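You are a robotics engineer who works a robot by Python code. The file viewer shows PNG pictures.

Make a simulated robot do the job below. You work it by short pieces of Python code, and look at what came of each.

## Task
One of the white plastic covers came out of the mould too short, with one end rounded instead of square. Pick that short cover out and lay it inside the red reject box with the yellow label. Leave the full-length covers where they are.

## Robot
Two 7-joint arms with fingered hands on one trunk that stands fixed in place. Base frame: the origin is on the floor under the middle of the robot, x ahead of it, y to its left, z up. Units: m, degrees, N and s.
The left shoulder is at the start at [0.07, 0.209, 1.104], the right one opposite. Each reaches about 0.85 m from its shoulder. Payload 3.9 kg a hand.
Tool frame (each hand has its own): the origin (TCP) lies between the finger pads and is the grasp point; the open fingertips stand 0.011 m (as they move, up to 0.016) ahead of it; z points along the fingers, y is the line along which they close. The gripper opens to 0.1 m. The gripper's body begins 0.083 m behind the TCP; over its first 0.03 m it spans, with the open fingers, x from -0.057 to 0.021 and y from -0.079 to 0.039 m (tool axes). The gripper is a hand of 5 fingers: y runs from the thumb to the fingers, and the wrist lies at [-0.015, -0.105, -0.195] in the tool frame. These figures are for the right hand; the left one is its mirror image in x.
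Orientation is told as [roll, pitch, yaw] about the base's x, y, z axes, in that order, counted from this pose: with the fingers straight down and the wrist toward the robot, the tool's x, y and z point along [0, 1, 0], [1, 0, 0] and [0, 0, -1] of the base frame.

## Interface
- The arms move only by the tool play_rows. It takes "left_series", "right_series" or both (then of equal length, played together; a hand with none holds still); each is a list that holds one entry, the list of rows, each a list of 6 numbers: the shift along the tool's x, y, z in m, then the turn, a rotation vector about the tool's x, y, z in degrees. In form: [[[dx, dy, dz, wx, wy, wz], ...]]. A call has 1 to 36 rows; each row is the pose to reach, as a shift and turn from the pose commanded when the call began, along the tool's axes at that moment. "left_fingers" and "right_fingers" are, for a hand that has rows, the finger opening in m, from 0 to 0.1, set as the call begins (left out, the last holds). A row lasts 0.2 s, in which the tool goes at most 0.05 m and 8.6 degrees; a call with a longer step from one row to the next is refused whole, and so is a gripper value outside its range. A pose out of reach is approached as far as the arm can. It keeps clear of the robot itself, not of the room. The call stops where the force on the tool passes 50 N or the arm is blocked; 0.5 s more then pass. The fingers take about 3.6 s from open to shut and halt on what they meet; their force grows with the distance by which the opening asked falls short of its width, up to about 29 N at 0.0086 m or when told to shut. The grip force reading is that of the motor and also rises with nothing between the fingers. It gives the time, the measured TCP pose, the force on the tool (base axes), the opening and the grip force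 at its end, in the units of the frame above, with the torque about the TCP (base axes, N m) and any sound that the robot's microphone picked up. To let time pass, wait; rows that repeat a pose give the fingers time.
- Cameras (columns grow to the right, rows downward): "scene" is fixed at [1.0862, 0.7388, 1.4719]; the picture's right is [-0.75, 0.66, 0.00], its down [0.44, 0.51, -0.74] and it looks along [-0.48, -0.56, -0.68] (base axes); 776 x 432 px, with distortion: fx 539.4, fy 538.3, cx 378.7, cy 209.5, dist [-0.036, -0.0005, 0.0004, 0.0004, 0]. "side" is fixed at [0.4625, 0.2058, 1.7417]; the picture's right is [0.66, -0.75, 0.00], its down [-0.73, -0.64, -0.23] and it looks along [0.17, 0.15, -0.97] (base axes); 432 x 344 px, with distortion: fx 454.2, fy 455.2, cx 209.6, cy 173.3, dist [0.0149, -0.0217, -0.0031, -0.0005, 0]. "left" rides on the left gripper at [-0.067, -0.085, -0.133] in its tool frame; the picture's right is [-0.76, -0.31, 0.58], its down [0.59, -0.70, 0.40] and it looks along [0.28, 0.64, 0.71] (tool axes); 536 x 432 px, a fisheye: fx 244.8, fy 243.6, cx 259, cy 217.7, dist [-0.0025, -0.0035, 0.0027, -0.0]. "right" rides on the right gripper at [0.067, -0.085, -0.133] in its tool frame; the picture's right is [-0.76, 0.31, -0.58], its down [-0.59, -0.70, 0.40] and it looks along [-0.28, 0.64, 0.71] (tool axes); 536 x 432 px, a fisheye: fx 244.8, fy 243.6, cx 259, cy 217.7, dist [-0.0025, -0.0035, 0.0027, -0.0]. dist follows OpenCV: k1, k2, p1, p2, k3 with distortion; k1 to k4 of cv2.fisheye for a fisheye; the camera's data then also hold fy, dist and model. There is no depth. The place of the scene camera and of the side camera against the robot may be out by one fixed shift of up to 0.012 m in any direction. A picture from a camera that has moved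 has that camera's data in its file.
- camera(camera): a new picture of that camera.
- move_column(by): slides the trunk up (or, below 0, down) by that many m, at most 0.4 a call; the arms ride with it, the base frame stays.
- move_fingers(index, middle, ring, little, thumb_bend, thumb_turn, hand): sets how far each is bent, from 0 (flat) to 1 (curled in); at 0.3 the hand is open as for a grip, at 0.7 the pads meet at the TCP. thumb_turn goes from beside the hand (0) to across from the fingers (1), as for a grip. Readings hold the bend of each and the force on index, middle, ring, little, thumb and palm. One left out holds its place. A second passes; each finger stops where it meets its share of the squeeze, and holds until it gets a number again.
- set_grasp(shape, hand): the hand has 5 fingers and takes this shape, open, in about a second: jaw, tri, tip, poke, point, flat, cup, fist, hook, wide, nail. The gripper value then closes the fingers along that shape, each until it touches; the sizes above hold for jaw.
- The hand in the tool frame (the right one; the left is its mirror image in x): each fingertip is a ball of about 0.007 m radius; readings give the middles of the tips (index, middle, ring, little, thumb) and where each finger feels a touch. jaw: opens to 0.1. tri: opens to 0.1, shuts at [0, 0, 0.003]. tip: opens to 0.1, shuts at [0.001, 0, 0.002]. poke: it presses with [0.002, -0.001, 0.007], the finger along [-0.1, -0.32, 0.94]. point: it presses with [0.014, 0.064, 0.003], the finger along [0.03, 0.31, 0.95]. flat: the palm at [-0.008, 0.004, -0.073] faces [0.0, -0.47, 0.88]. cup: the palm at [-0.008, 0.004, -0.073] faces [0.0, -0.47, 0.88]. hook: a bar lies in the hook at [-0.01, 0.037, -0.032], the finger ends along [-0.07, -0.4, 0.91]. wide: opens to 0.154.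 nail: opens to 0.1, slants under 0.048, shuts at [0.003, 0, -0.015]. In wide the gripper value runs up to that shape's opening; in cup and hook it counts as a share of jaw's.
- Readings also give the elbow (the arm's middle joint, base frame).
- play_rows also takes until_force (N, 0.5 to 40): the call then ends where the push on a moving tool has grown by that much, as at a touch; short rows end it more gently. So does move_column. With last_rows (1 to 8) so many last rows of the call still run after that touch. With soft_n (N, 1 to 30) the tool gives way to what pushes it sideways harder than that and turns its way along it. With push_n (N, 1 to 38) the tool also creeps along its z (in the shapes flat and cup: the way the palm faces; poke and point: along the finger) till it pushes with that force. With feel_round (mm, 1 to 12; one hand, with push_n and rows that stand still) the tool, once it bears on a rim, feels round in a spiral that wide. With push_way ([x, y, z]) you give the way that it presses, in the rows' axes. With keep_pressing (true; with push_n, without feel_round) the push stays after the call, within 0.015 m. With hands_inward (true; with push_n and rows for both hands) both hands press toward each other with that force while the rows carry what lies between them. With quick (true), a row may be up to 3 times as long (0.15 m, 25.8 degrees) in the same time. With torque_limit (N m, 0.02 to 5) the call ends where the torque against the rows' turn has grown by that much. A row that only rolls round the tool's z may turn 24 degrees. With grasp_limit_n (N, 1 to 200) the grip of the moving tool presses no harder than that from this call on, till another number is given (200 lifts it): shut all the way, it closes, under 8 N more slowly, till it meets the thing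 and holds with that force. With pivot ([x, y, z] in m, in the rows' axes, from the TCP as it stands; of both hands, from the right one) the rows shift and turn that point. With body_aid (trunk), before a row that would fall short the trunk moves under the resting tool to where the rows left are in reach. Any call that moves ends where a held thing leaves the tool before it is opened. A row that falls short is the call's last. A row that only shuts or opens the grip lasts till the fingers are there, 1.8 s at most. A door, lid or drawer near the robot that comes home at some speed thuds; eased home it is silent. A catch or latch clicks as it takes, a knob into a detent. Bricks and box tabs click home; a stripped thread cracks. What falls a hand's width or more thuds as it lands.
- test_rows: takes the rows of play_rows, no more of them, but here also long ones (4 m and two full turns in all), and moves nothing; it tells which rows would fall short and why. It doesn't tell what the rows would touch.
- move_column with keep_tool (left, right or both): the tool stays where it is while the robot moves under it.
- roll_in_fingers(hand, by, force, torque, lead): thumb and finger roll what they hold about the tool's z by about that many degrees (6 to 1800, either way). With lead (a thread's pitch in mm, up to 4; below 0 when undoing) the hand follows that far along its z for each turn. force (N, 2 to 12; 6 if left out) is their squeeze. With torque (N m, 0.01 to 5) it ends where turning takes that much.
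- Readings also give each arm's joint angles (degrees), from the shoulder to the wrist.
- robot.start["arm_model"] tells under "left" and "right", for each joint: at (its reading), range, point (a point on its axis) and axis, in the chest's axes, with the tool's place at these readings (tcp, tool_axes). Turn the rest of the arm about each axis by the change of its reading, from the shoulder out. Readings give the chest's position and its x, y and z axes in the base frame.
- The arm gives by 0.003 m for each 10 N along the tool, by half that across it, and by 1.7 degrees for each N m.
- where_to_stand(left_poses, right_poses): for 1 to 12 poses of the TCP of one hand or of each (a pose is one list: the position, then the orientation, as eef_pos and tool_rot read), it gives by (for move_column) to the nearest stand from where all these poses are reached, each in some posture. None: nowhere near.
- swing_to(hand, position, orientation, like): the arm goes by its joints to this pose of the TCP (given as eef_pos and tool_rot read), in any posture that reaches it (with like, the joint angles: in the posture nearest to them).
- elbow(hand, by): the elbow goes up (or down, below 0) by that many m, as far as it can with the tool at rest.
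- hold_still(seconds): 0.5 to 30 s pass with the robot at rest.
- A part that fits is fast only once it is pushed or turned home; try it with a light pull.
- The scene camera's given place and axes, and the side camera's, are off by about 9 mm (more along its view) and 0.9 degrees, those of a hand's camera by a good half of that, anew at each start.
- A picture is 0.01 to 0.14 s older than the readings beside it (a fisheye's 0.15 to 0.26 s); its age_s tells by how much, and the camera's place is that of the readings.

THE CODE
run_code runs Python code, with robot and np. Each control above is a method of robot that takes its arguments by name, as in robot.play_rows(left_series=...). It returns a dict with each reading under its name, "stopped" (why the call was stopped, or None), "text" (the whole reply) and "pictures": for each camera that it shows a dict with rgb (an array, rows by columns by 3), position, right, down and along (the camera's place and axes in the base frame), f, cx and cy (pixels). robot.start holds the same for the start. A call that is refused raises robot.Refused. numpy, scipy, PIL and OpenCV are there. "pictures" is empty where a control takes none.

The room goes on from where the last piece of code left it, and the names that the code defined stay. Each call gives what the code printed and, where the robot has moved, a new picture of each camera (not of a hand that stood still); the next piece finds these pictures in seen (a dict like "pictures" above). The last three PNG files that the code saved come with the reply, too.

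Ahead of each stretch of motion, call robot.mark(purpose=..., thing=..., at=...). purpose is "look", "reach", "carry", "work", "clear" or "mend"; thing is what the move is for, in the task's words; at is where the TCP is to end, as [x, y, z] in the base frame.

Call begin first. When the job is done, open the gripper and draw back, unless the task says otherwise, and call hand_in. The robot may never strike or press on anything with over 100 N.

Request:
begin()

```text
The code runs in /workdir/runs/start0.
time_s: 0.0
left_eef_pos: [0.4227, 0.5377, 1.0299]
left_tool_rot: [0.0, 0.0, 0.0]
left_ft_force: [1.1, 0.1, -0.8]
left_ft_torque: [0.01, 0.02, 0.0]
left_finger_gap: 0.1001
left_finger_force: 0.0
left_shape: jaw
left_bend: [0.3, 0.3, 0.3, 0.3, 0.3, 0.98]
left_finger forces: [0.0, 0.0, 0.0, 0.0, 0.0, 0.1]
left_fingertips: [[-0.0064, 0.055, 0.0001], [0.0109, 0.0575, 0.0047], [0.028, 0.058, 0.0], [0.0431, 0.0531, -0.0206], [-0.0003, -0.0587, 0.0033]]
left_joint angles: [155.0, 5.6, -61.7, 102.0, -133.8, 66.7, 69.1]
left_elbow: [0.2032, 0.2619, 1.3584]
right_eef_pos: [0.5995, 0.0002, 1.0481]
right_tool_rot: [0.0, 0.0, 27.5]
right_ft_force: [-0.4, 0.2, 0.8]
right_ft_torque: [-0.01, 0.0, -0.02]
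right_finger_gap: 0.0999
right_finger_force: 0.0
right_shape: jaw
right_bend: [0.3, 0.3, 0.3, 0.3, 0.3, 0.98]
right_finger forces: [0.1, 0.1, 0.0, 0.0, 0.0, 0.1]
right_fingertips: [[0.0058, 0.0556, 0.0003], [-0.0109, 0.056, 0.0039], [-0.0272, 0.0572, -0.0009], [-0.043, 0.0532, -0.0213], [-0.0007, -0.0579, 0.0026]]
right_joint angles: [155.0, -2.8, 21.0, 89.6, 7.2, -34.0, 0.6]
right_elbow: [0.2148, -0.1854, 1.352]
trunk travel left (down, up): [-0.746, 0.094]
chest position: [0.0005, 0.0011, 1.1039]
chest axes: [[1.0, 0.0, 0.0], [0.0, 1.0, 0.0], [0.0, 0.0, 1.0]]
at 0 s; pictures: scene, right, left, side
```

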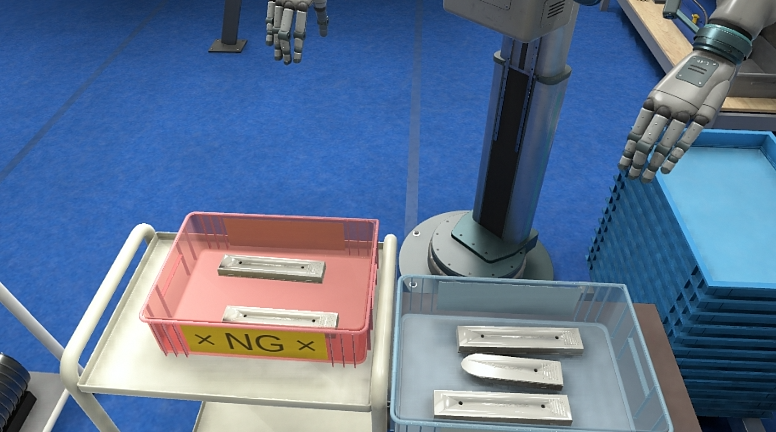

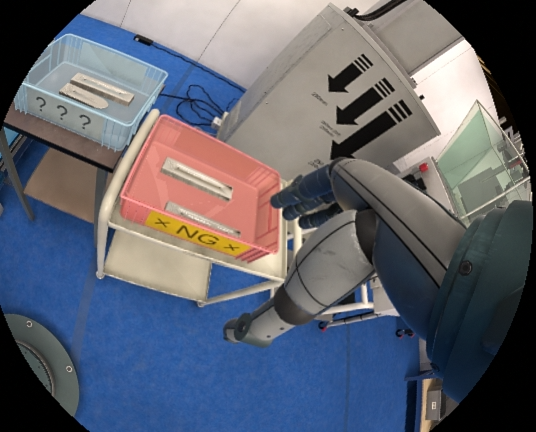

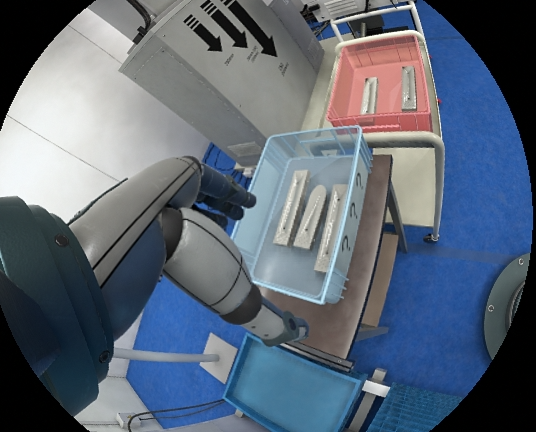

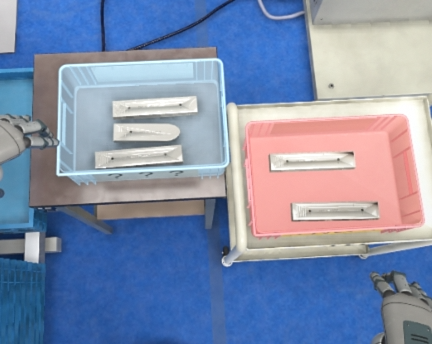

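```python
import cv2, json
from PIL import Image
S=robot.start
print(S.keys())
P=S['pictures']
for k,v in P.items():
    print(k,{a:(b if a!='rgb' else b.shape) for a,b in v.items()})
print(S['arm_model'])
def crop(pic,box,s,name):
    im=Image.fromarray(pic['rgb']).crop(box)
    im=im.resize((im.width*s,im.height*s),Image.BICUBIC); im.save(name)
crop(P['scene'],(380,260,700,432),4,'a.png')
crop(P['side'],(40,45,240,205),6,'b.png')
crop(P['left'],(230,110,400,320),5,'c.png')
```

```text
dict_keys(['stopped', 'text', 'time_s', 'left_eef_pos', 'left_tool_rot', 'left_ft_force', 'left_ft_torque', 'left_finger_gap', 'left_finger_force', 'left_shape', 'left_bend', 'left_finger forces', 'left_fingertips', 'left_joint angles', 'left_elbow', 'right_eef_pos', 'right_tool_rot', 'right_ft_force', 'right_ft_torque', 'right_finger_gap', 'right_finger_force', 'right_shape', 'right_bend', 'right_finger forces', 'right_fingertips', 'right_joint angles', 'right_elbow', 'trunk travel left (down, up)', 'chest position', 'chest axes', 'pictures', 'arm_model'])
scene {'position': array([1.0862, 0.7388, 1.4719]), 'right': array([-0.7544,  0.6564,  0.    ]), 'down': array([ 0.444 ,  0.5102, -0.7366]), 'along': array([-0.4835, -0.5556, -0.6764]), 'f': 539.4, 'cx': 378.7, 'cy': 209.5, 'fy': 538.3, 'dist': array([-0.036 , -0.0005,  0.0004,  0.0004,  0.    ]), 'model': 'radial', 'age_s': 0.065, 'rgb': (432, 776, 3)}
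right {'position': array([0.4923, 0.0186, 1.1822]), 'right': array([ 0.6202, -0.5305,  0.5778]), 'down': array([-0.3533, -0.8466, -0.3981]), 'along': array([ 0.7004,  0.0429, -0.7124]), 'f': 244.8, 'cx': 259.0, 'cy': 217.7, 'fy': 243.6, 'dist': array([-0.0025, -0.0035,  0.0027, -0.    ]), 'model': 'fisheye', 'age_s': 0.244, 'rgb': (432, 536, 3)}
left {'position': array([0.3378, 0.4705, 1.163 ]), 'right': array([-0.3076, -0.7567, -0.5768]), 'down': array([-0.7035,  0.5891, -0.3976]), 'along': array([ 0.6407,  0.2835, -0.7136]), 'f': 244.8, 'cx': 259.0, 'cy': 217.7, 'fy': 243.6, 'dist': array([-0.0025, -0.0035,  0.0027, -0.    ]), 'model': 'fisheye', 'age_s': 0.241, 'rgb': (432, 536, 3)}
side {'position': array([0.4625, 0.2058, 1.7417]), 'right': array([ 0.6562, -0.7546,  0.    ]), 'down': array([-0.7347, -0.6389, -0.2282]), 'along': array([ 0.1722,  0.1497, -0.9736]), 'f': 454.2, 'cx': 209.6, 'cy': 173.3, 'fy': 455.2, 'dist': array([ 0.0149, -0.0217, -0.0031, -0.0005,  0.    ]), 'model': 'radial', 'age_s': 0.086, 'rgb': (344, 432, 3)}
{'left': {'at': [155.01, 5.56, -61.65, 102.03, -133.79, 66.72, 69.13], 'range': [[-66.0, 170.0], [-23.0, 147.0], [-147.0, 147.0], [2.0, 144.0], [-164.0, 164.0], [-164.0, 164.0], [-172.0, 172.0]], 'point': [[0.07, 0.1395, 0.0], [0.07, 0.2087, 0.0], [0.1063, 0.2171, 0.078], [0.2028, 0.2626, 0.2517], [0.2496, 0.3611, 0.2266], [0.3179, 0.5527, 0.1213], [0.351, 0.5527, 0.0774]], 'axis': [[0.0, -1.0, 0.0], [-0.9064, 0.0, 0.4224], [-0.4204, -0.0969, -0.9022], [-0.8172, 0.4726, 0.33], [-0.2981, -0.8365, 0.4598], [-0.9472, -0.3086, -0.0876], [-0.6019, 0.0, 0.7986]], 'slides': [False, False, False, False, False, False, False], 'tcp': [0.4231, 0.5377, -0.0737], 'tool_axes': [[-0.0001, 1.0, -0.0001], [1.0, 0.0001, 0.0001], [0.0001, -0.0001, -1.0]]}, 'right':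 {'at': [155.05, -2.85, 21.02, 89.61, 7.17, -34.05, 0.55], 'range': [[-66.0, 170.0], [-23.0, 147.0], [-147.0, 147.0], [2.0, 144.0], [-164.0, 164.0], [-164.0, 164.0], [-172.0, 172.0]], 'point': [[0.07, -0.1395, 0.0], [0.07, -0.2088, 0.0], [0.1064, -0.2045, 0.0783], [0.2163, -0.1838, 0.2488], [0.3193, -0.1438, 0.2322], [0.5121, -0.0616, 0.1397], [0.5415, -0.0464, 0.0958]], 'axis': [[0.0, -1.0, 0.0], [0.9067, 0.0, -0.4218], [0.4213, 0.0497, 0.9056], [-0.3447, 0.9323, 0.1092], [0.8417, 0.3585, -0.4038], [0.6723, -0.6268, -0.3939], [0.5343, 0.277, -0.7987]], 'slides': [False, False, False, False, False, False, False], 'tcp': [0.5986, 0.0001, -0.0553], 'tool_axes': [[-0.4609, 0.8874, -0.0006], [0.8874, 0.4609, 0.0], [0.0002, -0.0005, -1.0]]}}
at 0 s; pictures: a.png, b.png, c.png
```

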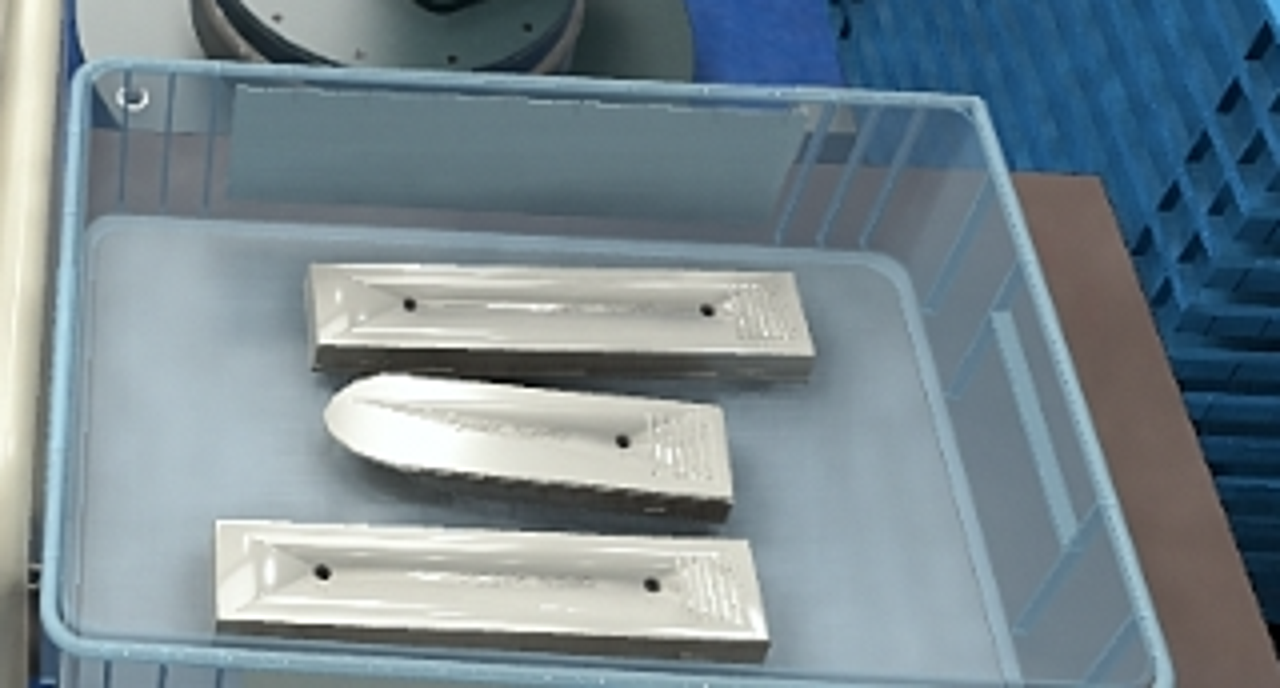

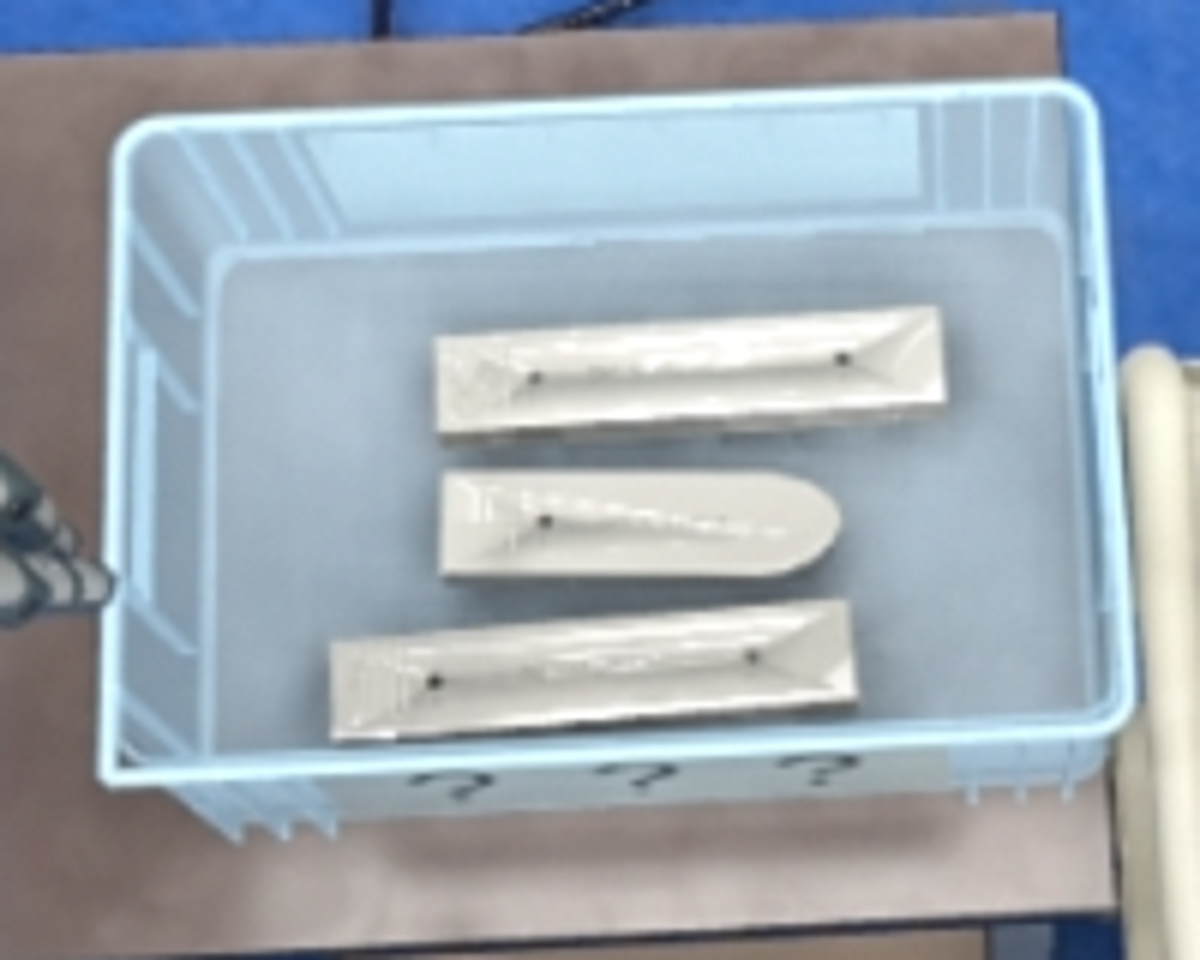

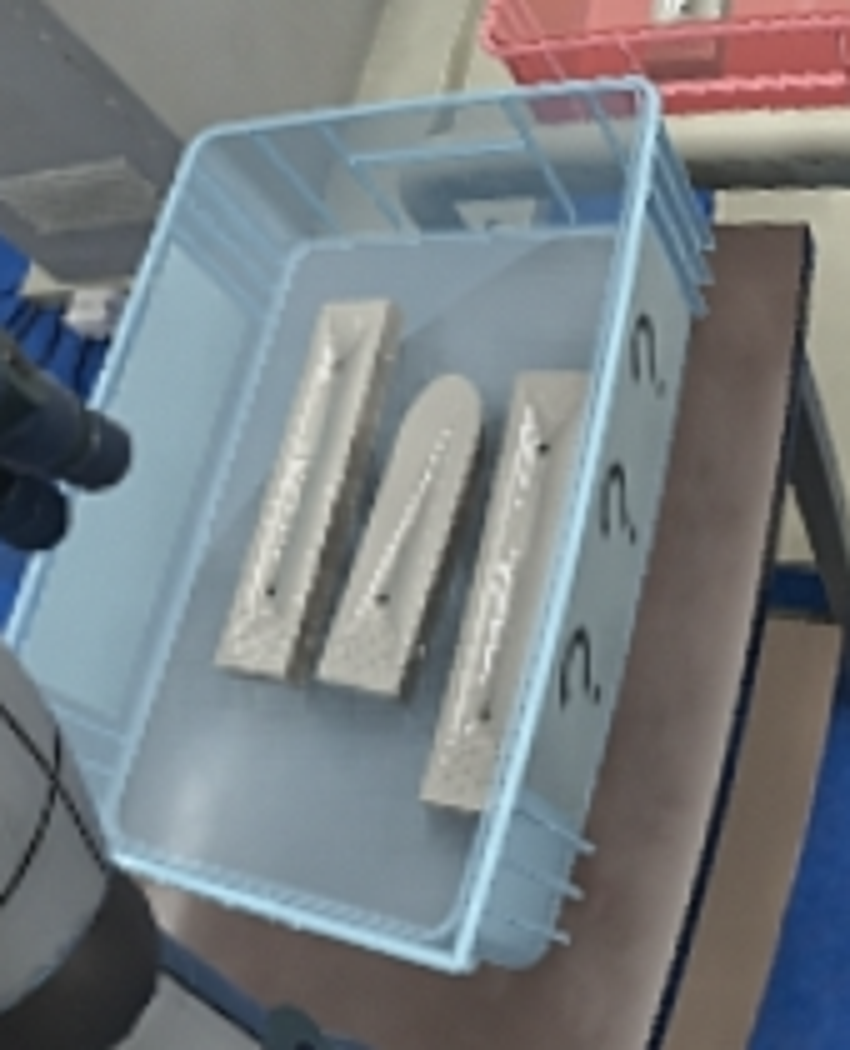

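```python
crop(P['scene'],(110,190,410,410),4,'a.png')
crop(P['side'],(220,90,432,270),5,'b.png')
crop(P['right'],(0,20,300,280),4,'c.png')
```

```text
at 0 s; pictures: a.png, b.png, c.png
```

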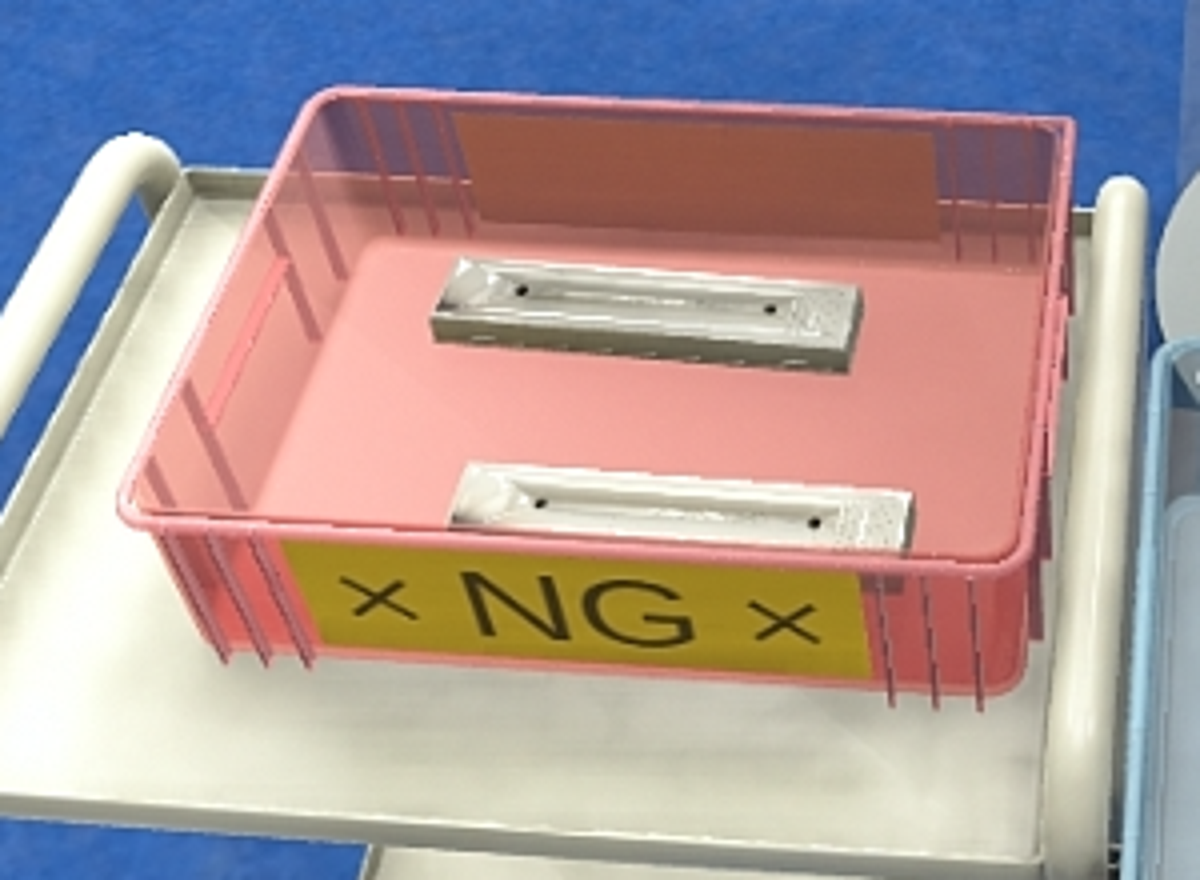

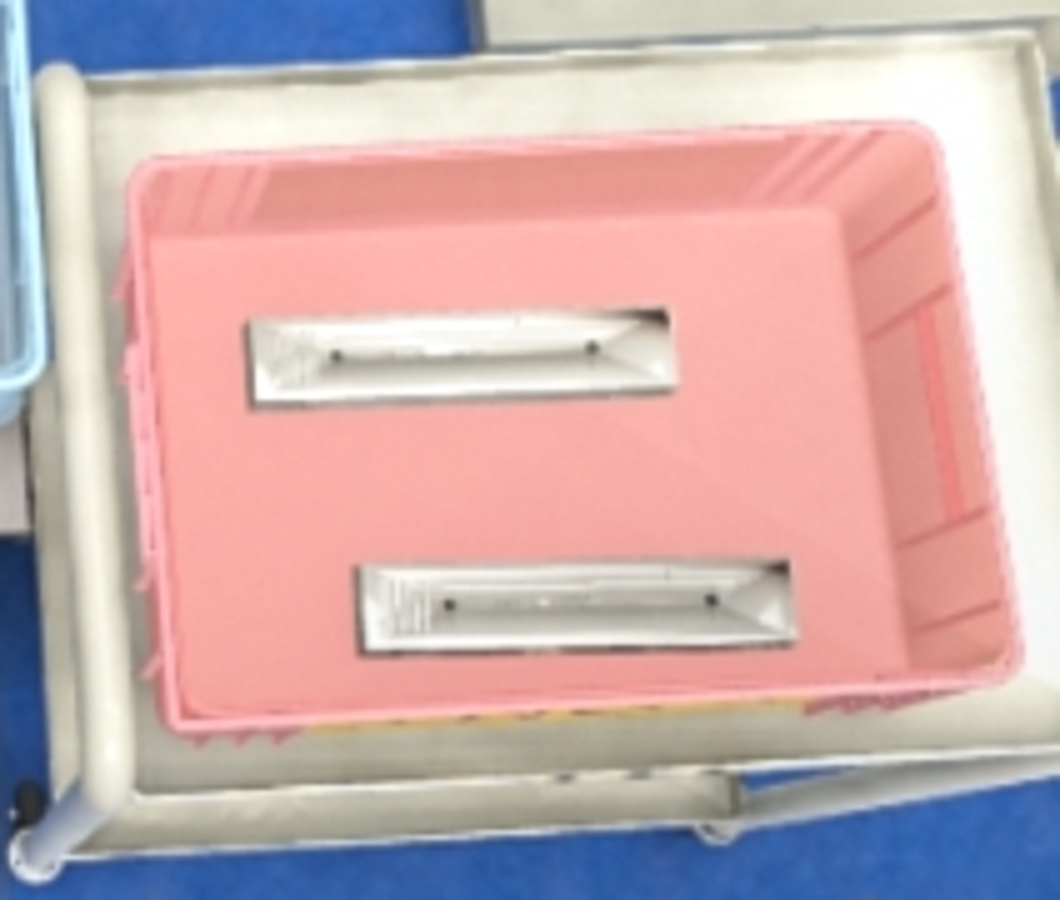

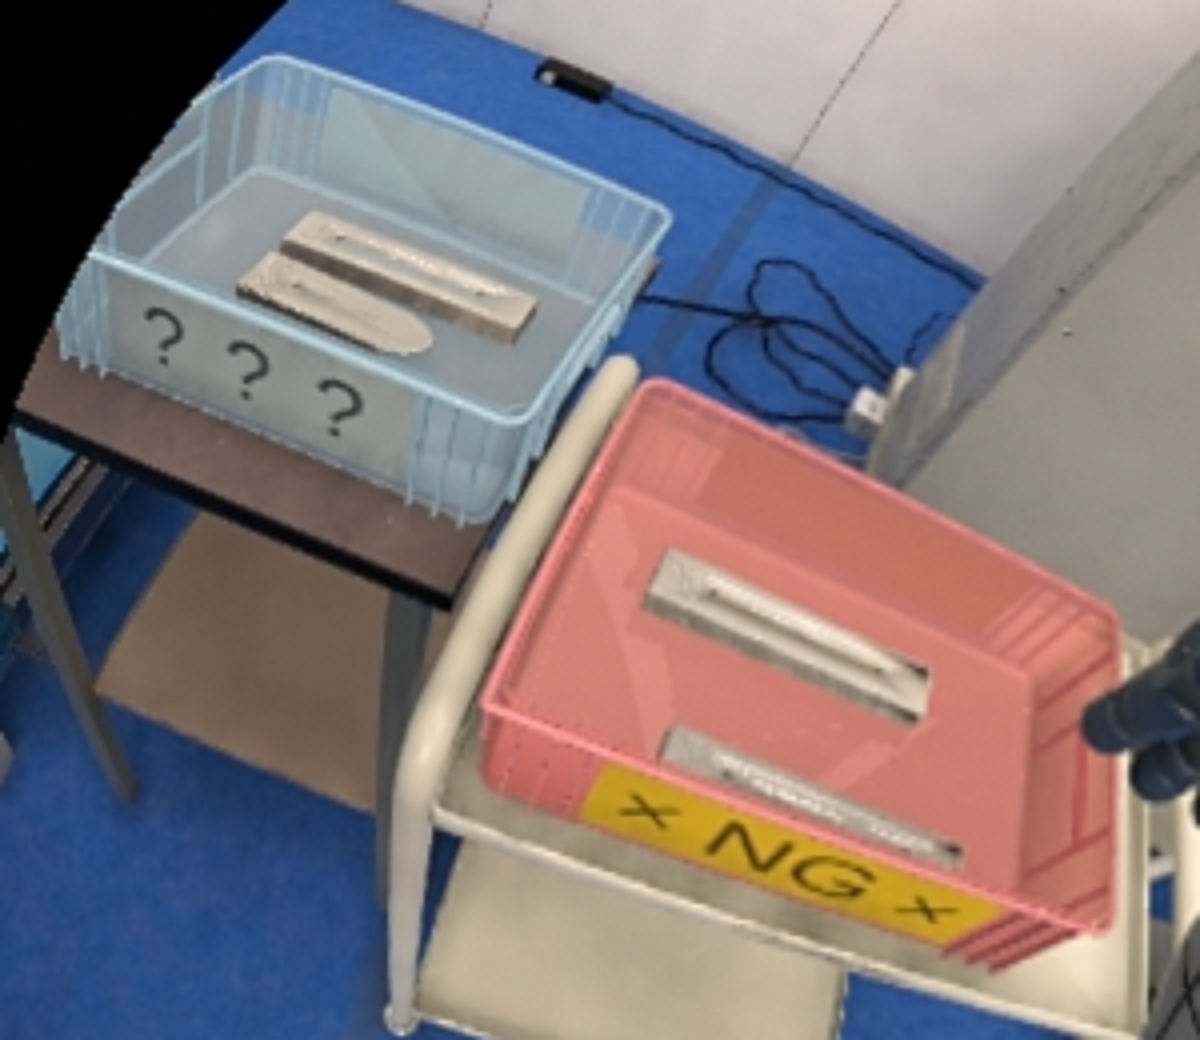

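```python
from scipy.optimize import least_squares
from scipy.spatial.transform import Rotation as Rot
def camR(p):
    R=np.array([p['right'],p['down'],p['along']],float).T
    u,_,vt=np.linalg.svd(R); return u@vt
def proj(p,X,d=None):
    X=np.atleast_2d(np.array(X,float)); R=camR(p); c=np.array(p['position'],float)
    if d is not None:
        c=c+R@d[:3]; R=R@Rot.from_rotvec(d[3:]).as_matrix()
    q=(X-c)@R; k=p['dist']
    if p['model']=='fisheye':
        r=np.hypot(q[:,0],q[:,1]); th=np.arctan2(r,q[:,2])
        td=th*(1+k[0]*th**2+k[1]*th**4+k[2]*th**6+k[3]*th**8)
        x=td*q[:,0]/r; y=td*q[:,1]/r
    else:
        a=q[:,0]/q[:,2]; b=q[:,1]/q[:,2]; r2=a*a+b*b; f=1+k[0]*r2+k[1]*r2**2+k[4]*r2**3
        x=a*f+2*k[2]*a*b+k[3]*(r2+2*a*a); y=b*f+k[2]*(r2+2*b*b)+2*k[3]*a*b
    return np.c_[p['f']*x+p['cx'],p['fy']*y+p['cy']]
def ray(p,uv,d=None):
    R=camR(p); c=np.array(p['position'],float)
    if d is not None:
        c=c+R@d[:3]; R=R@Rot.from_rotvec(d[3:]).as_matrix()
    K=np.array([[p['f'],0,p['cx']],[0,p['fy'],p['cy']],[0,0,1.]])
    pt=np.array(uv,float).reshape(1,1,2)
    n=(cv2.fisheye.undistortPoints(pt,K,np.array(p['dist'],float)) if p['model']=='fisheye' else cv2.undistortPoints(pt,K,np.array(p['dist'],float))).ravel()
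    v=R@np.array([n[0],n[1],1]); return c,v/np.linalg.norm(v)
def onz(p,uv,z,d=None):
    c,v=ray(p,uv,d); return c+v*(z-c[2])/v[2]
obs=[]
views={k:(k,P[k]) for k in P}
def add(view,org,s,pts):
    for n,(u,v) in pts.items(): obs.append((view,n,np.array([u/s+org[0]-.5,v/s+org[1]-.5])))
add('scene',(380,260),4,dict(Bhr=(409,304),Bhl=(707,310),Sh=(622,441),Ahr=(322,572),Ahl=(651,584),Snl=(722,405),Sfl=(732,502),St=(324,418),Anl=(750,540),Afl=(769,641),Afr=(216,621),Anr=(217,521),Bnl=(794,272),Bfl=(815,356),Bfr=(317,345),Bnr=(310,264),Rimnl=(977,101),Tabnl=(1101,178)))
add('side',(40,45),6,dict(Bhr=(752,657),Bhl=(435,682),Sh=(546,521),Ahr=(843,359),Ahl=(535,378),Snl=(441,575),Sfl=(443,471),St=(842,520),Anl=(438,434),Afl=(435,337),Afr=(940,306),Anr=(947,401),Bnl=(333,739),Bfl=(331,642),Bfr=(849,599),Bnr=(858,701),Rimnl=(106,778),Tabnr=(1116,907)))
add('left',(230,110),5,dict(Ahl=(271,592),Ahr=(337,362),Sh=(382,598),Bhl=(485,714),Bhr=(543,447),Afl=(216,664),Anl=(287,677),Afr=(325,303),Anr=(389,300),Sfl=(319,680),Snl=(400,696),St=(455,374),Bfl=(421,799),Bfr=(518,372),Rimnl=(464,966),Tabnr=(808,225)))
add('right',(0,20),4,dict(Ahl=(341,238),Ahr=(479,293),Sh=(299,286),Chl=(711,591),Tabnr=(452,596),Cfl=(671,548),Cnl=(645,593),Cfr=(932,671),Cnr=(923,714),Redn=(485,703)))
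add('side',(220,90),5,dict(Chl=(336,357),Chr=(592,347),Dhl=(449,605),Dhr=(711,600),Cfl=(250,321),Cnl=(255,403),Cfr=(669,308),Cnr=(677,388),Dfl=(360,566),Dnl=(365,650),Dfr=(790,561),Dnr=(797,641),Redn=(172,727)))
add('scene',(110,190),4,dict(Chl=(814,522),Chr=(541,503),Dhl=(769,309),Dhr=(521,290),Cnl=(913,492),Cnr=(468,463),Dnl=(860,286),Dfl=(848,347),Dnr=(461,257),Dfr=(432,316),Redn=(1072,120)))
cams=['scene','side','left','right']
def BA():
    names=sorted({o[1] for o in obs}); names=[n for n in names if sum(o[1]==n for o in obs)>1]
    ob=[o for o in obs if o[1] in names]
    X0=[]
    for n in names:
        A=np.zeros((3,3));b=np.zeros(3)
        for v,m,uv in ob:
            if m==n:
                c,d=ray(views[v][1],uv);M=np.eye(3)-np.outer(d,d);A+=M;b+=M@c
        X0.append(np.linalg.solve(A,b))
    def f(x):
        D=x[:24].reshape(4,6);X=x[24:].reshape(-1,3);r=[]
        for v,m,uv in ob:
            r+=list((proj(views[v][1],X[names.index(m)],D[cams.index(views[v][0])])[0]-uv)/0.5)
        for i in range(4):
            r+=list(D[i,:3]/(0.008 if i<2 else 0.003))+list(D[i,3:]/np.radians(0.55 if i<2 else 0.3))
        return np.array(r)
    s=least_squares(f,np.r_[np.zeros(24),np.ravel(X0)],loss='soft_l1',f_scale=2)
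    D=dict(zip(cams,s.x[:24].reshape(4,6)));X=dict(zip(names,s.x[24:].reshape(-1,3)))
    cov=np.linalg.inv(s.jac.T@s.jac); sd=np.sqrt(np.diag(cov))[24:].reshape(-1,3)
    for n,x0,e in zip(names,X0,sd): print(n,X[n].round(4),x0.round(3),e.round(4))
    for c in cams: print(c,D[c][:3].round(4),np.degrees(D[c][3:]).round(2))
    r=s.fun[:2*len(ob)].reshape(-1,2)*.5
    print('rms',np.sqrt((r**2).mean()),[(o[0],o[1],e.round(1)) for o,e in zip(ob,r) if np.hypot(*e)>1])
    return D,X
D,X=BA()
```

```text
Afl [0.6473 0.6466 0.7225] [0.634 0.645 0.729] [0.0035 0.0042 0.0054]
Afr [0.7897 0.5101 0.7216] [0.776 0.508 0.725] [0.004  0.0036 0.0053]
Ahl [0.6615 0.6057 0.7238] [0.65  0.604 0.731] [0.0035 0.004  0.0054]
Ahr [0.7479 0.5227 0.7238] [0.736 0.521 0.731] [0.0038 0.0036 0.0053]
Anl [0.6193 0.6185 0.7218] [0.606 0.617 0.729] [0.0034 0.004  0.0054]
Anr [0.7619 0.4824 0.7221] [0.748 0.481 0.726] [0.0039 0.0035 0.0053]
Bfl [0.5332 0.5892 0.7222] [0.52  0.588 0.732] [0.0031 0.0039 0.0056]
Bfr [0.6776 0.4551 0.7221] [0.662 0.454 0.729] [0.0035 0.0033 0.0053]
Bhl [0.5483 0.5485 0.7237] [0.534 0.548 0.733] [0.0031 0.0036 0.0056]
Bhr [0.636  0.4668 0.7231] [0.621 0.466 0.731] [0.0033 0.0033 0.0054]
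Bnl [0.5064 0.561  0.7236] [0.483 0.565 0.72 ] [0.0032 0.0037 0.0058]
Bnr [0.6503 0.4256 0.7204] [0.629 0.426 0.712] [0.0034 0.0033 0.0055]
Cfl [0.8043 0.2908 0.702 ] [0.774 0.281 0.736] [0.0044 0.0034 0.0065]
Cfr [0.9401 0.1492 0.7023] [0.891 0.144 0.752] [0.0057 0.0036 0.0071]
Chl [0.8163 0.2503 0.7041] [0.802 0.249 0.708] [0.0042 0.0032 0.0055]
Chr [0.8999 0.1646 0.7044] [0.883 0.154 0.687] [0.0047 0.0036 0.0057]
Cnl [0.7743 0.264  0.7019] [0.76  0.263 0.706] [0.0039 0.0032 0.0055]
Cnr [0.9124 0.1232 0.7022] [0.897 0.122 0.706] [0.0048 0.0036 0.0056]
Dfl [0.7476 0.1797 0.7029] [0.727 0.171 0.689] [0.0038 0.0033 0.0058]
Dfr [0.8823 0.0343 0.7004] [0.864 0.019 0.682] [0.0047 0.004  0.006 ]
Dhl [0.7615 0.1376 0.7034] [0.74  0.128 0.688] [0.0039 0.0034 0.0058]
Dhr [0.843  0.0505 0.7033] [0.824 0.037 0.686] [0.0044 0.0039 0.0059]
Dnl [0.7203 0.153  0.7021] [0.698 0.144 0.688] [0.0037 0.0033 0.0059]
Dnr [0.8539 0.0104 0.7016] [ 0.835 -0.005  0.683] [0.0045 0.0041 0.006 ]
Redn [0.624  0.1955 0.7803] [0.61  0.195 0.786] [0.0031 0.0029 0.005 ]
Rimnl [0.4419 0.5811 0.7994] [0.429 0.581 0.81 ] [0.0028 0.0037 0.0052]
Sfl [0.61   0.6054 0.7206] [0.596 0.605 0.728] [0.0034 0.004  0.0055]
Sh [0.6224 0.5621 0.7236] [0.611 0.561 0.731] [0.0033 0.0037 0.0054]
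Snl [0.5792 0.5775 0.7214] [0.565 0.576 0.73 ] [0.0032 0.0038 0.0055]
St [0.6993 0.479  0.7214] [0.684 0.478 0.727] [0.0036 0.0034 0.0053]
Tabnr [0.6601 0.302  0.6981] [0.642 0.3   0.717] [0.0034 0.0031 0.0054]
scene [0.0007 0.0057 0.0058] [-0.16 -0.36  0.23]
side [ 0.0113 -0.0056  0.0235] [ 0.75  0.48 -1.07]
left [-0.0032  0.0014 -0.001 ] [-0.21 -0.22  0.14]
right [ 0.0013  0.0021 -0.0015] [-0.33  0.19  0.04]
rms 0.17981099215025423 []
at 0 s; pictures: none, as the robot has not moved
```

```python
R0=np.array([[0,1,0],[1,0,0],[0,0,-1.]]).T
def Rof(rpy): return Rot.from_euler('xyz',rpy,degrees=True).as_matrix()@R0
def px(org,s,uv): return np.array([uv[0]/s+org[0]-.5,uv[1]/s+org[1]-.5])
# thickness of the covers
for n,org,uv in [('Afl',(380,260),(767,661)),('Sfl',(380,260),(728,522)),('Bfr',(380,260),(316,370)),('Dfl',(110,190),(848,372)),('Dfr',(110,190),(435,341))]:
    t=px(org,4,uv); hs=np.linspace(0,.03,61)
    e=[np.linalg.norm(proj(P['scene'],X[n]-[0,0,h],D['scene'])[0]-t) for h in hs]; print(n,hs[np.argmin(e)],min(e))
ub=np.array([.695,-.719,0]);vb=np.array([.719,.695,0])
for n,uv,z in [('rim fl',(135,163),.780),('rim fr',(935,125),.780),('rim nr',(1022,680),.780),('floor fl',(155,240),.686),('floor fr',(838,207),.686),('floor nl',(190,712),.686)]:
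    q=onz(P['side'],px((220,90),5,uv),z,D['side']); print(n,q.round(3),((q-X['Redn'])@ub).round(3),((q-X['Redn'])@vb).round(3))
# cart handle height
for z in (.76,.78,.80,.82):
    a=onz(P['side'],px((220,90),5,(85,450)),z,D['side']); b=onz(P['scene'],px((110,190),4,(1100,500)),z,D['scene']); c=onz(P['right'],px((0,20),4,(520,540)),z,D['right'])
    print(z,[round((q-X['Redn'])@ub,3) for q in (a,b,c)])
G=np.array([0.644,0.539,0.718])
for roll,pitch in [(0,0),(-8,0),(-10,-4),(-15,0)]:
  for u in (0.10,0.115,0.13):
    Q=X['Redn']+u*ub+0.117*vb; Q[2]=0.699
    r=robot.where_to_stand(left_poses=[list(G)+[roll,pitch,43],list(Q)+[roll,pitch,44],list(Q+[0,0,.14])+[roll,pitch,44]])
    print(roll,pitch,u,Q.round(3),r['text'][:200])
```

```text
Afl 0.013000000000000001 1.9079827611280695
Sfl 0.0135 0.7867944050188098
Bfr 0.0175 0.6755673473705103
Dfl 0.018000000000000002 0.5080978491042173
Dfr 0.017 1.1632335774099343
rim fl [0.8   0.369 0.78 ] -0.002 0.247
rim fr [1.05  0.117 0.78 ] 0.352 0.252
rim nr [ 0.875 -0.055  0.78 ] 0.355 0.007
floor fl [0.809 0.352 0.686] 0.016 0.242
floor fr [1.042 0.119 0.686] 0.346 0.247
floor nl [0.649 0.194 0.686] 0.019 0.016
0.76 [np.float64(-0.029), np.float64(-0.029), np.float64(-0.023)]
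0.78 [np.float64(-0.031), np.float64(-0.03), np.float64(-0.02)]
0.8 [np.float64(-0.032), np.float64(-0.031), np.float64(-0.017)]
0.82 [np.float64(-0.034), np.float64(-0.032), np.float64(-0.014)]
0 0 0.1 [0.778 0.205 0.699] by: None
0 0 0.115 [0.788 0.194 0.699] by: None
0 0 0.13 [0.798 0.183 0.699] by: None
-8 0 0.1 [0.778 0.205 0.699] by: None
-8 0 0.115 [0.788 0.194 0.699] by: None
-8 0 0.13 [0.798 0.183 0.699] by: None
-10 -4 0.1 [0.778 0.205 0.699] by: None
-10 -4 0.115 [0.788 0.194 0.699] by: None
-10 -4 0.13 [0.798 0.183 0.699] by: None
-15 0 0.1 [0.778 0.205 0.699] by: None
-15 0 0.115 [0.788 0.194 0.699] by: None
-15 0 0.13 [0.798 0.183 0.699] by: None
at 0 s; pictures: scene, side
```

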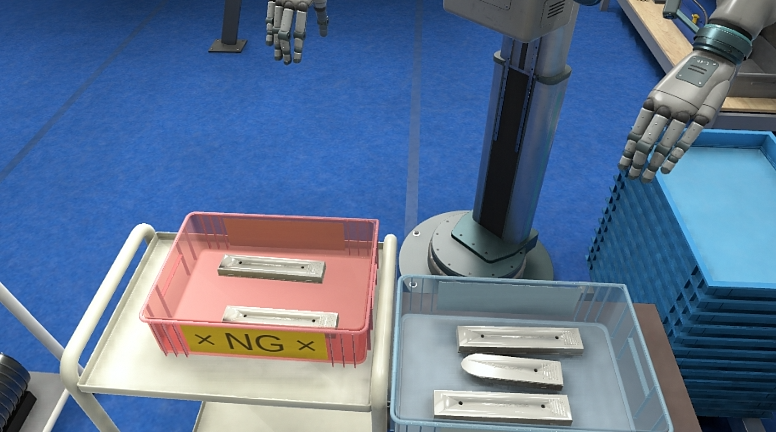

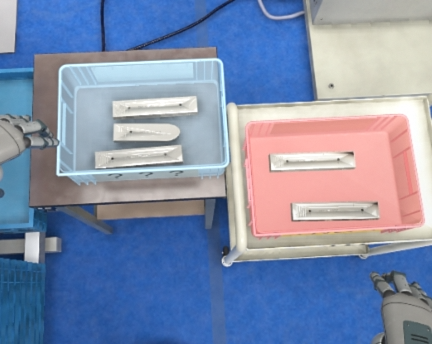

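```python
AM=S['arm_model']
def FK(q,side='left',full=False):
    m=AM[side]; R=np.eye(3); t=np.zeros(3); pts=[]
    for i in range(7):
        a=np.array(m['axis'][i]);a=a/np.linalg.norm(a);p=np.array(m['point'][i])
        pts.append(R@p+t)
        Ri=Rot.from_rotvec(a*np.radians(q[i]-m['at'][i])).as_matrix()
        t=t+R@(p-Ri@p); R=R@Ri
    T=R@np.array(m['tcp'])+t; A=R@np.array(m['tool_axes']).T
    return (T,A,np.array(pts)) if full else (T,A)
q=np.array(AM['left']['at'])
for e in (2,10,20,30,40,60):
    q2=q.copy();q2[3]=e;T,A,pts=FK(q2,full=True);print(e,np.linalg.norm(pts[5]-pts[1]),np.linalg.norm(pts[6]-pts[1]))
def wts(*poses): return robot.where_to_stand(left_poses=[[float(x) for x in p] for p in poses])['text']
for rp in [(0,0),(-10,0),(-10,-10),(0,-10),(0,-20),(-20,-10)]:
    Q=X['Redn']+0.1*ub+0.117*vb; Q[2]=0.699
    w=Q+Rof([*rp,44])@[.015,-.105,-.195]
    print(rp,wts([*G,*rp,43]),wts([*Q,*rp,44]),np.hypot(w[0]-.07,w[1]-.209).round(3),w.round(3))
```

```text
2 0.6260008435166416 0.6573539244927002
10 0.6278701849090003 0.6579114234508644
20 0.6259314114477591 0.6541826701505261
30 0.6192578784489304 0.645566326327026
40 0.607901326760339 0.632131684778577
60 0.5715276500721964 0.5912802482539352
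(0, 0) by: -0.2 by: None 0.625 [0.692 0.143 0.894]
(-10, 0) by: -0.2 by: None 0.6 [0.668 0.167 0.888]
(-10, -10) by: -0.2 by: -0.2 0.579 [0.646 0.145 0.867]
(0, -10) by: -0.2 by: None 0.605 [0.668 0.12  0.873]
(0, -20) by: -0.2 by: -0.2 0.588 [0.648 0.101 0.846]
(-20, -10) by: -0.2 by: -0.2 0.556 [0.625 0.17  0.856]
at 0 s; pictures: scene, side
```

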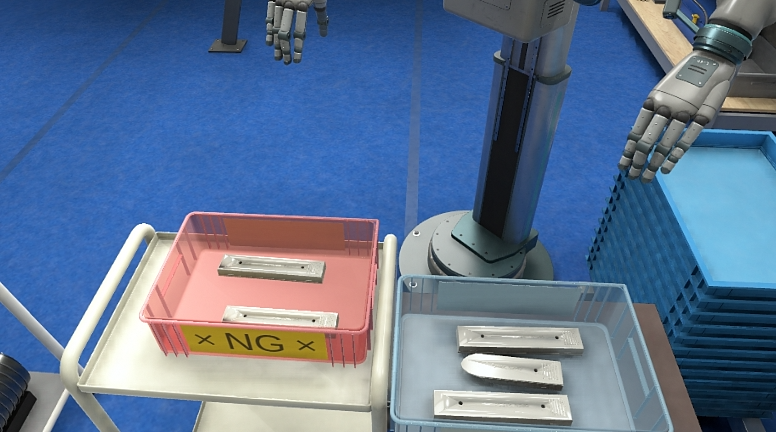

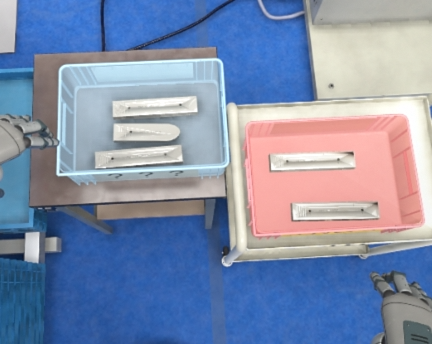

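```python
def rows_from(p0,Rc,poses):
    return [[float(x) for x in np.r_[Rc.T@(np.array(p)-p0),np.degrees(Rot.from_matrix(Rc.T@R).as_rotvec())]] for p,R in poses]
p0=np.array(S['left_eef_pos']);Rc=Rof(S['left_tool_rot'])
up=np.array([0,0,1.])
for rp,u,yaw in [((0,0),.1,44),((-10,0),.1,44),((-10,-5),.1,44),((-15,0),.1,44),((-15,-5),.105,44),((-20,0),.11,44)]:
    Q=X['Redn']+u*ub+0.117*vb; Q[2]=0.699
    dz=0.18
    Rg=Rof([*rp,43]);Rq=Rof([*rp,yaw])
    poses=[(G+up*(dz+.12),Rg),(G+up*dz,Rg),(G+up*(dz+.125),Rg),(Q+up*(dz+.14),Rq),(Q+up*dz,Rq)]
    w=Q+Rq@[.015,-.105,-.195]
    r=robot.test_rows(left_series=[rows_from(p0,Rc,poses)])
    print(rp,u,np.hypot(w[0]-.07,w[1]-.209).round(3),r['text'])
```

```text
(0, 0) 0.1 0.625 left hand would fall short: row 4, 5 (row 4: joint 3, 7 at its end (1 is at the shoulder); short by 0.099 m and 0.0 degrees; another posture of the arm reaches the last pose; with body_aid the robot looks for a place from which the rows are in reach)
left fingertips at the last pose, as now bent (base frame): [[0.822, 0.239, 0.88], [0.811, 0.252, 0.876], [0.8, 0.265, 0.88], [0.786, 0.273, 0.901], [0.736, 0.165, 0.877]]
(-10, 0) 0.1 0.6 left hand would fall short: row 4, 5 (row 4: joint 7 at its end (1 is at the shoulder); short by 0.084 m and 0.0 degrees; another posture of the arm reaches the last pose; with body_aid the robot looks for a place from which the rows are in reach)
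left fingertips at the last pose, as now bent (base frame): [[0.822, 0.239, 0.881], [0.812, 0.252, 0.874], [0.801, 0.265, 0.875], [0.784, 0.275, 0.893], [0.737, 0.164, 0.877]]
(-10, -5) 0.1 0.589 left hand would fall short: row 4, 5 (row 4: joint 2, 7 at its end (1 is at the shoulder); short by 0.089 m and 0.0 degrees; another posture of the arm reaches the last pose; with body_aid the robot looks for a place from which the rows are in reach)
left fingertips at the last pose, as now bent (base frame): [[0.822, 0.239, 0.885], [0.812, 0.252, 0.879], [0.801, 0.265, 0.88], [0.783, 0.274, 0.897], [0.737, 0.165, 0.872]]
(-15, 0) 0.1 0.588 left hand would fall short: row 4, 5 (row 4: joint 2, 7 at its end (1 is at the shoulder); short by 0.077 m and 0.0 degrees; another posture of the arm reaches the last pose; with body_aid the robot looks for a place from which the rows are in reach)
left fingertips at the last pose, as now bent (base frame): [[0.822, 0.239, 0.881], [0.812, 0.251, 0.873], [0.801, 0.265, 0.872], [0.784, 0.276, 0.889], [0.737, 0.164, 0.877]]
(-15, -5) 0.105 0.581 left hand would fall short: row 4, 5 (row 4: joint 2, 7 at its end (1 is at the shoulder); short by 0.09 m and 0.0 degrees; another posture of the arm reaches the last pose; with body_aid the robot looks for a place from which the rows are in reach)
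left fingertips at the last pose, as now bent (base frame): [[0.825, 0.235, 0.886], [0.816, 0.248, 0.878], [0.805, 0.261, 0.877], [0.786, 0.271, 0.893], [0.741, 0.161, 0.872]]
(-20, 0) 0.11 0.583 left hand would fall short: row 4, 5 (row 4: joint 2, 7 at its end (1 is at the shoulder); short by 0.087 m and 0.0 degrees; another posture of the arm reaches the last pose; with body_aid the robot looks for a place from which the rows are in reach)
left fingertips at the last pose, as now bent (base frame): [[0.829, 0.232, 0.882], [0.82, 0.244, 0.872], [0.808, 0.257, 0.87], [0.79, 0.269, 0.885], [0.744, 0.157, 0.877]]
at 0 s; pictures: scene, side
```

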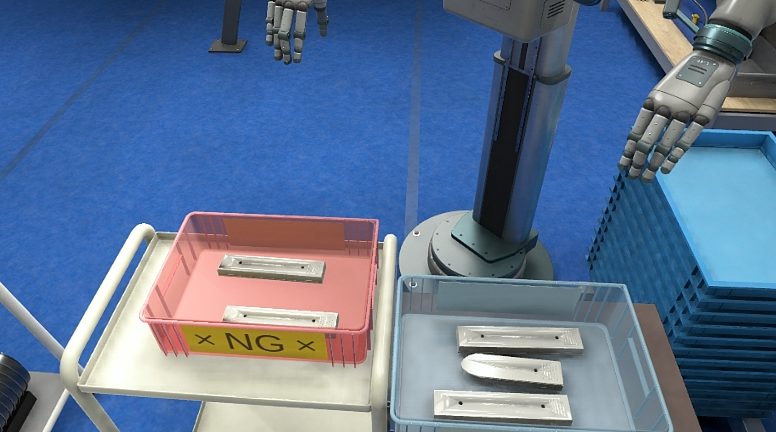

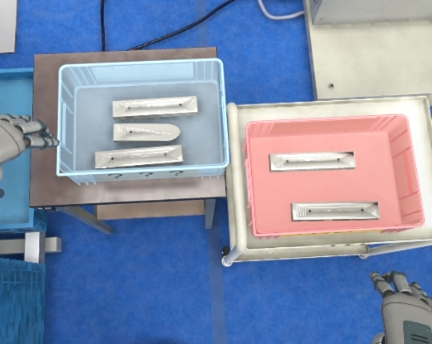

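```python
lim=np.array(AM['left']['range'])
def IK(p,R,q0,chest,w=1e-4,qref=None):
    qref=q0 if qref is None else qref
    def f(q):
        T,A=FK(q); return np.r_[(T+chest-p)*10,Rot.from_matrix(A@R.T).as_rotvec()*2,(q-qref)*w]
    s=least_squares(f,np.clip(q0,lim[:,0]+3.1,lim[:,1]-3.1),bounds=(lim[:,0]+3,lim[:,1]-3),x_scale=30)
    return s.x,np.linalg.norm(s.fun[:6])
chest=np.array([0,0,1.104-.18])
rng=np.random.default_rng(0)
Q=X['Redn']+.105*ub+0.117*vb; Q[2]=0.699
for nm,p,R in [('G',G,Rof([-10,0,43])),('Q',Q,Rof([-10,0,44]))]:
    out=[]
    for i in range(24):
        q,e=IK(p,R,rng.uniform(lim[:,0],lim[:,1]),chest)
        if e<3e-3:
            T,A,pts=FK(q,full=True); out.append((q[2],q.round(0),(pts[3]+chest).round(2)))
    print(nm)
    for o in sorted(out,key=lambda o:(o[1][5]>0,o[0])): print(o[1],o[2])
```

```text
G
[ -63.  115. -133.   69.  -83.  -53.   70.] [0.2  0.46 0.97]
[127.  18. -30.  69.  41. -24.  -3.] [0.3  0.31 1.06]
[128.  21. -26.  69.  28. -23.   4.] [0.29 0.33 1.07]
[122.  63.  39.  69. -80. -50.  69.] [0.21 0.46 0.98]
[ 95.  70.  81.  69. -92. -63.  71.] [0.2  0.47 0.93]
[  57.   65.  135.   69. -105.  -77.   68.] [0.2  0.46 0.86]
[ 84.  -5. -95.  69. -80.  72. 137.] [0.36 0.21 0.9 ]
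[ 133.   37.   -7.   69.  136.   25. -148.] [0.26 0.38 1.06]
[ 125.   61.   34.   69.   78.   48. -136.] [0.21 0.45 0.99]
[  84.   70.   95.   69.   49.   66. -146.] [0.2  0.47 0.91]
[  70.   68.  115.   69.   41.   71. -150.] [0.2  0.47 0.89]
[  56.   64.  138.   69.   31.   78. -156.] [0.2  0.46 0.86]
[  52.   62.  144.   69.   27.   80. -158.] [0.2  0.46 0.85]
[  52.   62.  144.   69.   27.   80. -158.] [0.2  0.46 0.85]
Q
[104. -20. -41.  42.  38. -45.  62.] [0.34 0.13 0.97]
[108. -14. -23.  42.  12. -43.  71.] [0.35 0.15 0.98]
[109.  -1.   9.  42. -32. -48.  89.] [0.35 0.2  0.99]
[108.   3.  18.  42. -42. -51.  93.] [0.35 0.21 0.99]
[108.   4.  21.  42. -46. -52.  94.] [0.35 0.22 0.99]
[101.  13.  50.  42. -73. -64. 101.] [0.35 0.25 0.96]
[ 90.  18.  81.  42. -96. -76. 102.] [0.35 0.27 0.92]
[  74.   15.  124.   42. -127.  -88.   96.] [0.35 0.26 0.86]
[ 109.    1.   13.   42.  117.   49. -115.] [0.35 0.21 0.99]
[ 100.   14.   53.   42.   69.   65. -114.] [0.35 0.26 0.96]
[  94.   17.   70.   42.   52.   72. -117.] [0.35 0.27 0.94]
[  89.   18.   85.   42.   38.   77. -122.] [0.35 0.27 0.91]
[  79.   17.  110.   42.   14.   85. -130.] [0.35 0.27 0.88]
at 0 s; pictures: none, as the robot has not moved
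```

```python
chest0=np.array([0,0,1.104])
H=np.array([G[0],G[1],1.02]); rpy=[-6,-1,43]
qh,e=IK(H,Rof(rpy),np.array([135,28,-10,70,0,-25,20.]),chest0); print(qh.round(1),e)
q0=np.array(AM['left']['at'])
for t in np.linspace(0,1,9):
    T,A,pts=FK(q0+(qh-q0)*t,full=True); print((T+chest0).round(3),A[:,2].round(2),(pts[3]+chest0).round(2))
print('pole',onz(P['left'],(217,358),0,D['left']))
q=qh
for p,R in [(G,Rof(rpy)),(G+.13*up,Rof(rpy)),((G+Q)/2+.15*up,Rof(rpy)),(Q+.14*up,Rof([-10,-3,44])),(Q,Rof([-6,-1,44]))]:
    q,e=IK(p,R,q,chest0-.19*up); print(q.round(0),round(e,4))
```

```text
[141.4  22.3 -21.4  65.3   0.3 -38.3  29.7] 1.0847344886325234e-05
[0.423 0.538 1.03 ] [ 0. -0. -1.] [0.2  0.26 1.36]
[0.492 0.568 1.046] [ 0.17  0.16 -0.97] [0.21 0.27 1.35]
[0.547 0.594 1.066] [ 0.29  0.3  -0.91] [0.22 0.28 1.34]
[0.585 0.616 1.083] [ 0.34  0.4  -0.85] [0.23 0.29 1.33]
[0.608 0.631 1.088] [ 0.32  0.45 -0.83] [0.23 0.3  1.33]
[0.621 0.635 1.081] [ 0.27  0.43 -0.86] [0.24 0.31 1.32]
[0.628 0.622 1.061] [ 0.2   0.34 -0.92] [0.25 0.31 1.31]
[0.635 0.59  1.038] [ 0.14  0.16 -0.98] [0.25 0.32 1.3 ]
[0.644 0.539 1.02 ] [ 0.08 -0.06 -0.99] [0.26 0.33 1.29]
pole [0.6568401  1.59295265 0.        ]
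[131.  24. -20.  69.  -3. -23.  27.] 0.0
[142.  22. -21.  64.   1. -41.  30.] 0.0
[136.   2. -18.  62.   6. -47.  50.] 0.0
[122. -12. -16.  41.   9. -57.  72.] 0.0
[107. -13. -20.  37.   6. -50.  75.] 0.0
at 0 s; pictures: none, as the robot has not moved
```

```python
def show(r):
    for k in ['stopped','time_s','left_eef_pos','left_tool_rot','left_ft_force','left_ft_torque','left_finger_gap','left_finger_force','left_bend','left_finger forces','left_fingertips','left_joint angles','chest position','right_eef_pos']:
        print(k,r.get(k))
robot.mark(purpose='reach',thing='short cover',at=[float(x) for x in G])
r=robot.set_grasp(shape='tri',hand='left')
r=robot.swing_to(hand='left',position=[float(x) for x in H],orientation=rpy,like=[float(x) for x in qh])
print(r['text'])
```

```text
time_s: 4.2
left_eef_pos: [0.6441, 0.5391, 1.0197]
left_tool_rot: [-6.1, -1.1, 42.9]
left_ft_force: [-0.3, 0.2, -0.1]
left_ft_torque: [0.01, -0.01, 0.02]
left_finger_gap: 0.1001
left_finger_force: 0.0
left_shape: tri
left_bend: [0.31, 0.3, 0.93, 0.96, 0.29, 0.98]
left_finger forces: [0.0, 0.0, 0.0, 0.1, 0.0, 0.0]
left_fingertips: [[-0.008, 0.0549, -0.0001], [0.0089, 0.0565, 0.0043], [0.0231, -0.0172, -0.0403], [0.033, -0.0155, -0.049], [-0.0003, -0.0587, 0.0033]]
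left_joint angles: [141.4, 21.9, -21.8, 65.5, 1.1, -38.0, 29.2]
left_elbow: [0.2567, 0.3294, 1.2927]
right_eef_pos: [0.5995, 0.0001, 1.0481]
right_tool_rot: [0.0, 0.1, 27.4]
right_ft_force: [-0.2, 0.5, 0.9]
right_ft_torque: [0.02, -0.01, 0.0]
right_finger_gap: 0.0999
right_finger_force: 0.0
right_shape: jaw
right_bend: [0.3, 0.3, 0.3, 0.3, 0.3, 0.98]
right_finger forces: [0.0, 0.1, 0.1, 0.0, 0.0, 0.0]
right_fingertips: [[0.0058, 0.0556, 0.0003], [-0.0109, 0.056, 0.0039], [-0.0272, 0.0572, -0.0009], [-0.043, 0.0532, -0.0213], [-0.0007, -0.0579, 0.0026]]
right_joint angles: [155.1, -2.9, 21.0, 89.6, 7.2, -34.1, 0.6]
right_elbow: [0.2169, -0.1833, 1.3504]
trunk travel left (down, up): [-0.746, 0.094]
chest position: [0.0006, 0.001, 1.1035]
chest axes: [[1.0, 0.0, -0.0001], [0.0, 1.0, 0.0001], [0.0001, -0.0001, 1.0]]
at 4 s; pictures: scene, left, side
```

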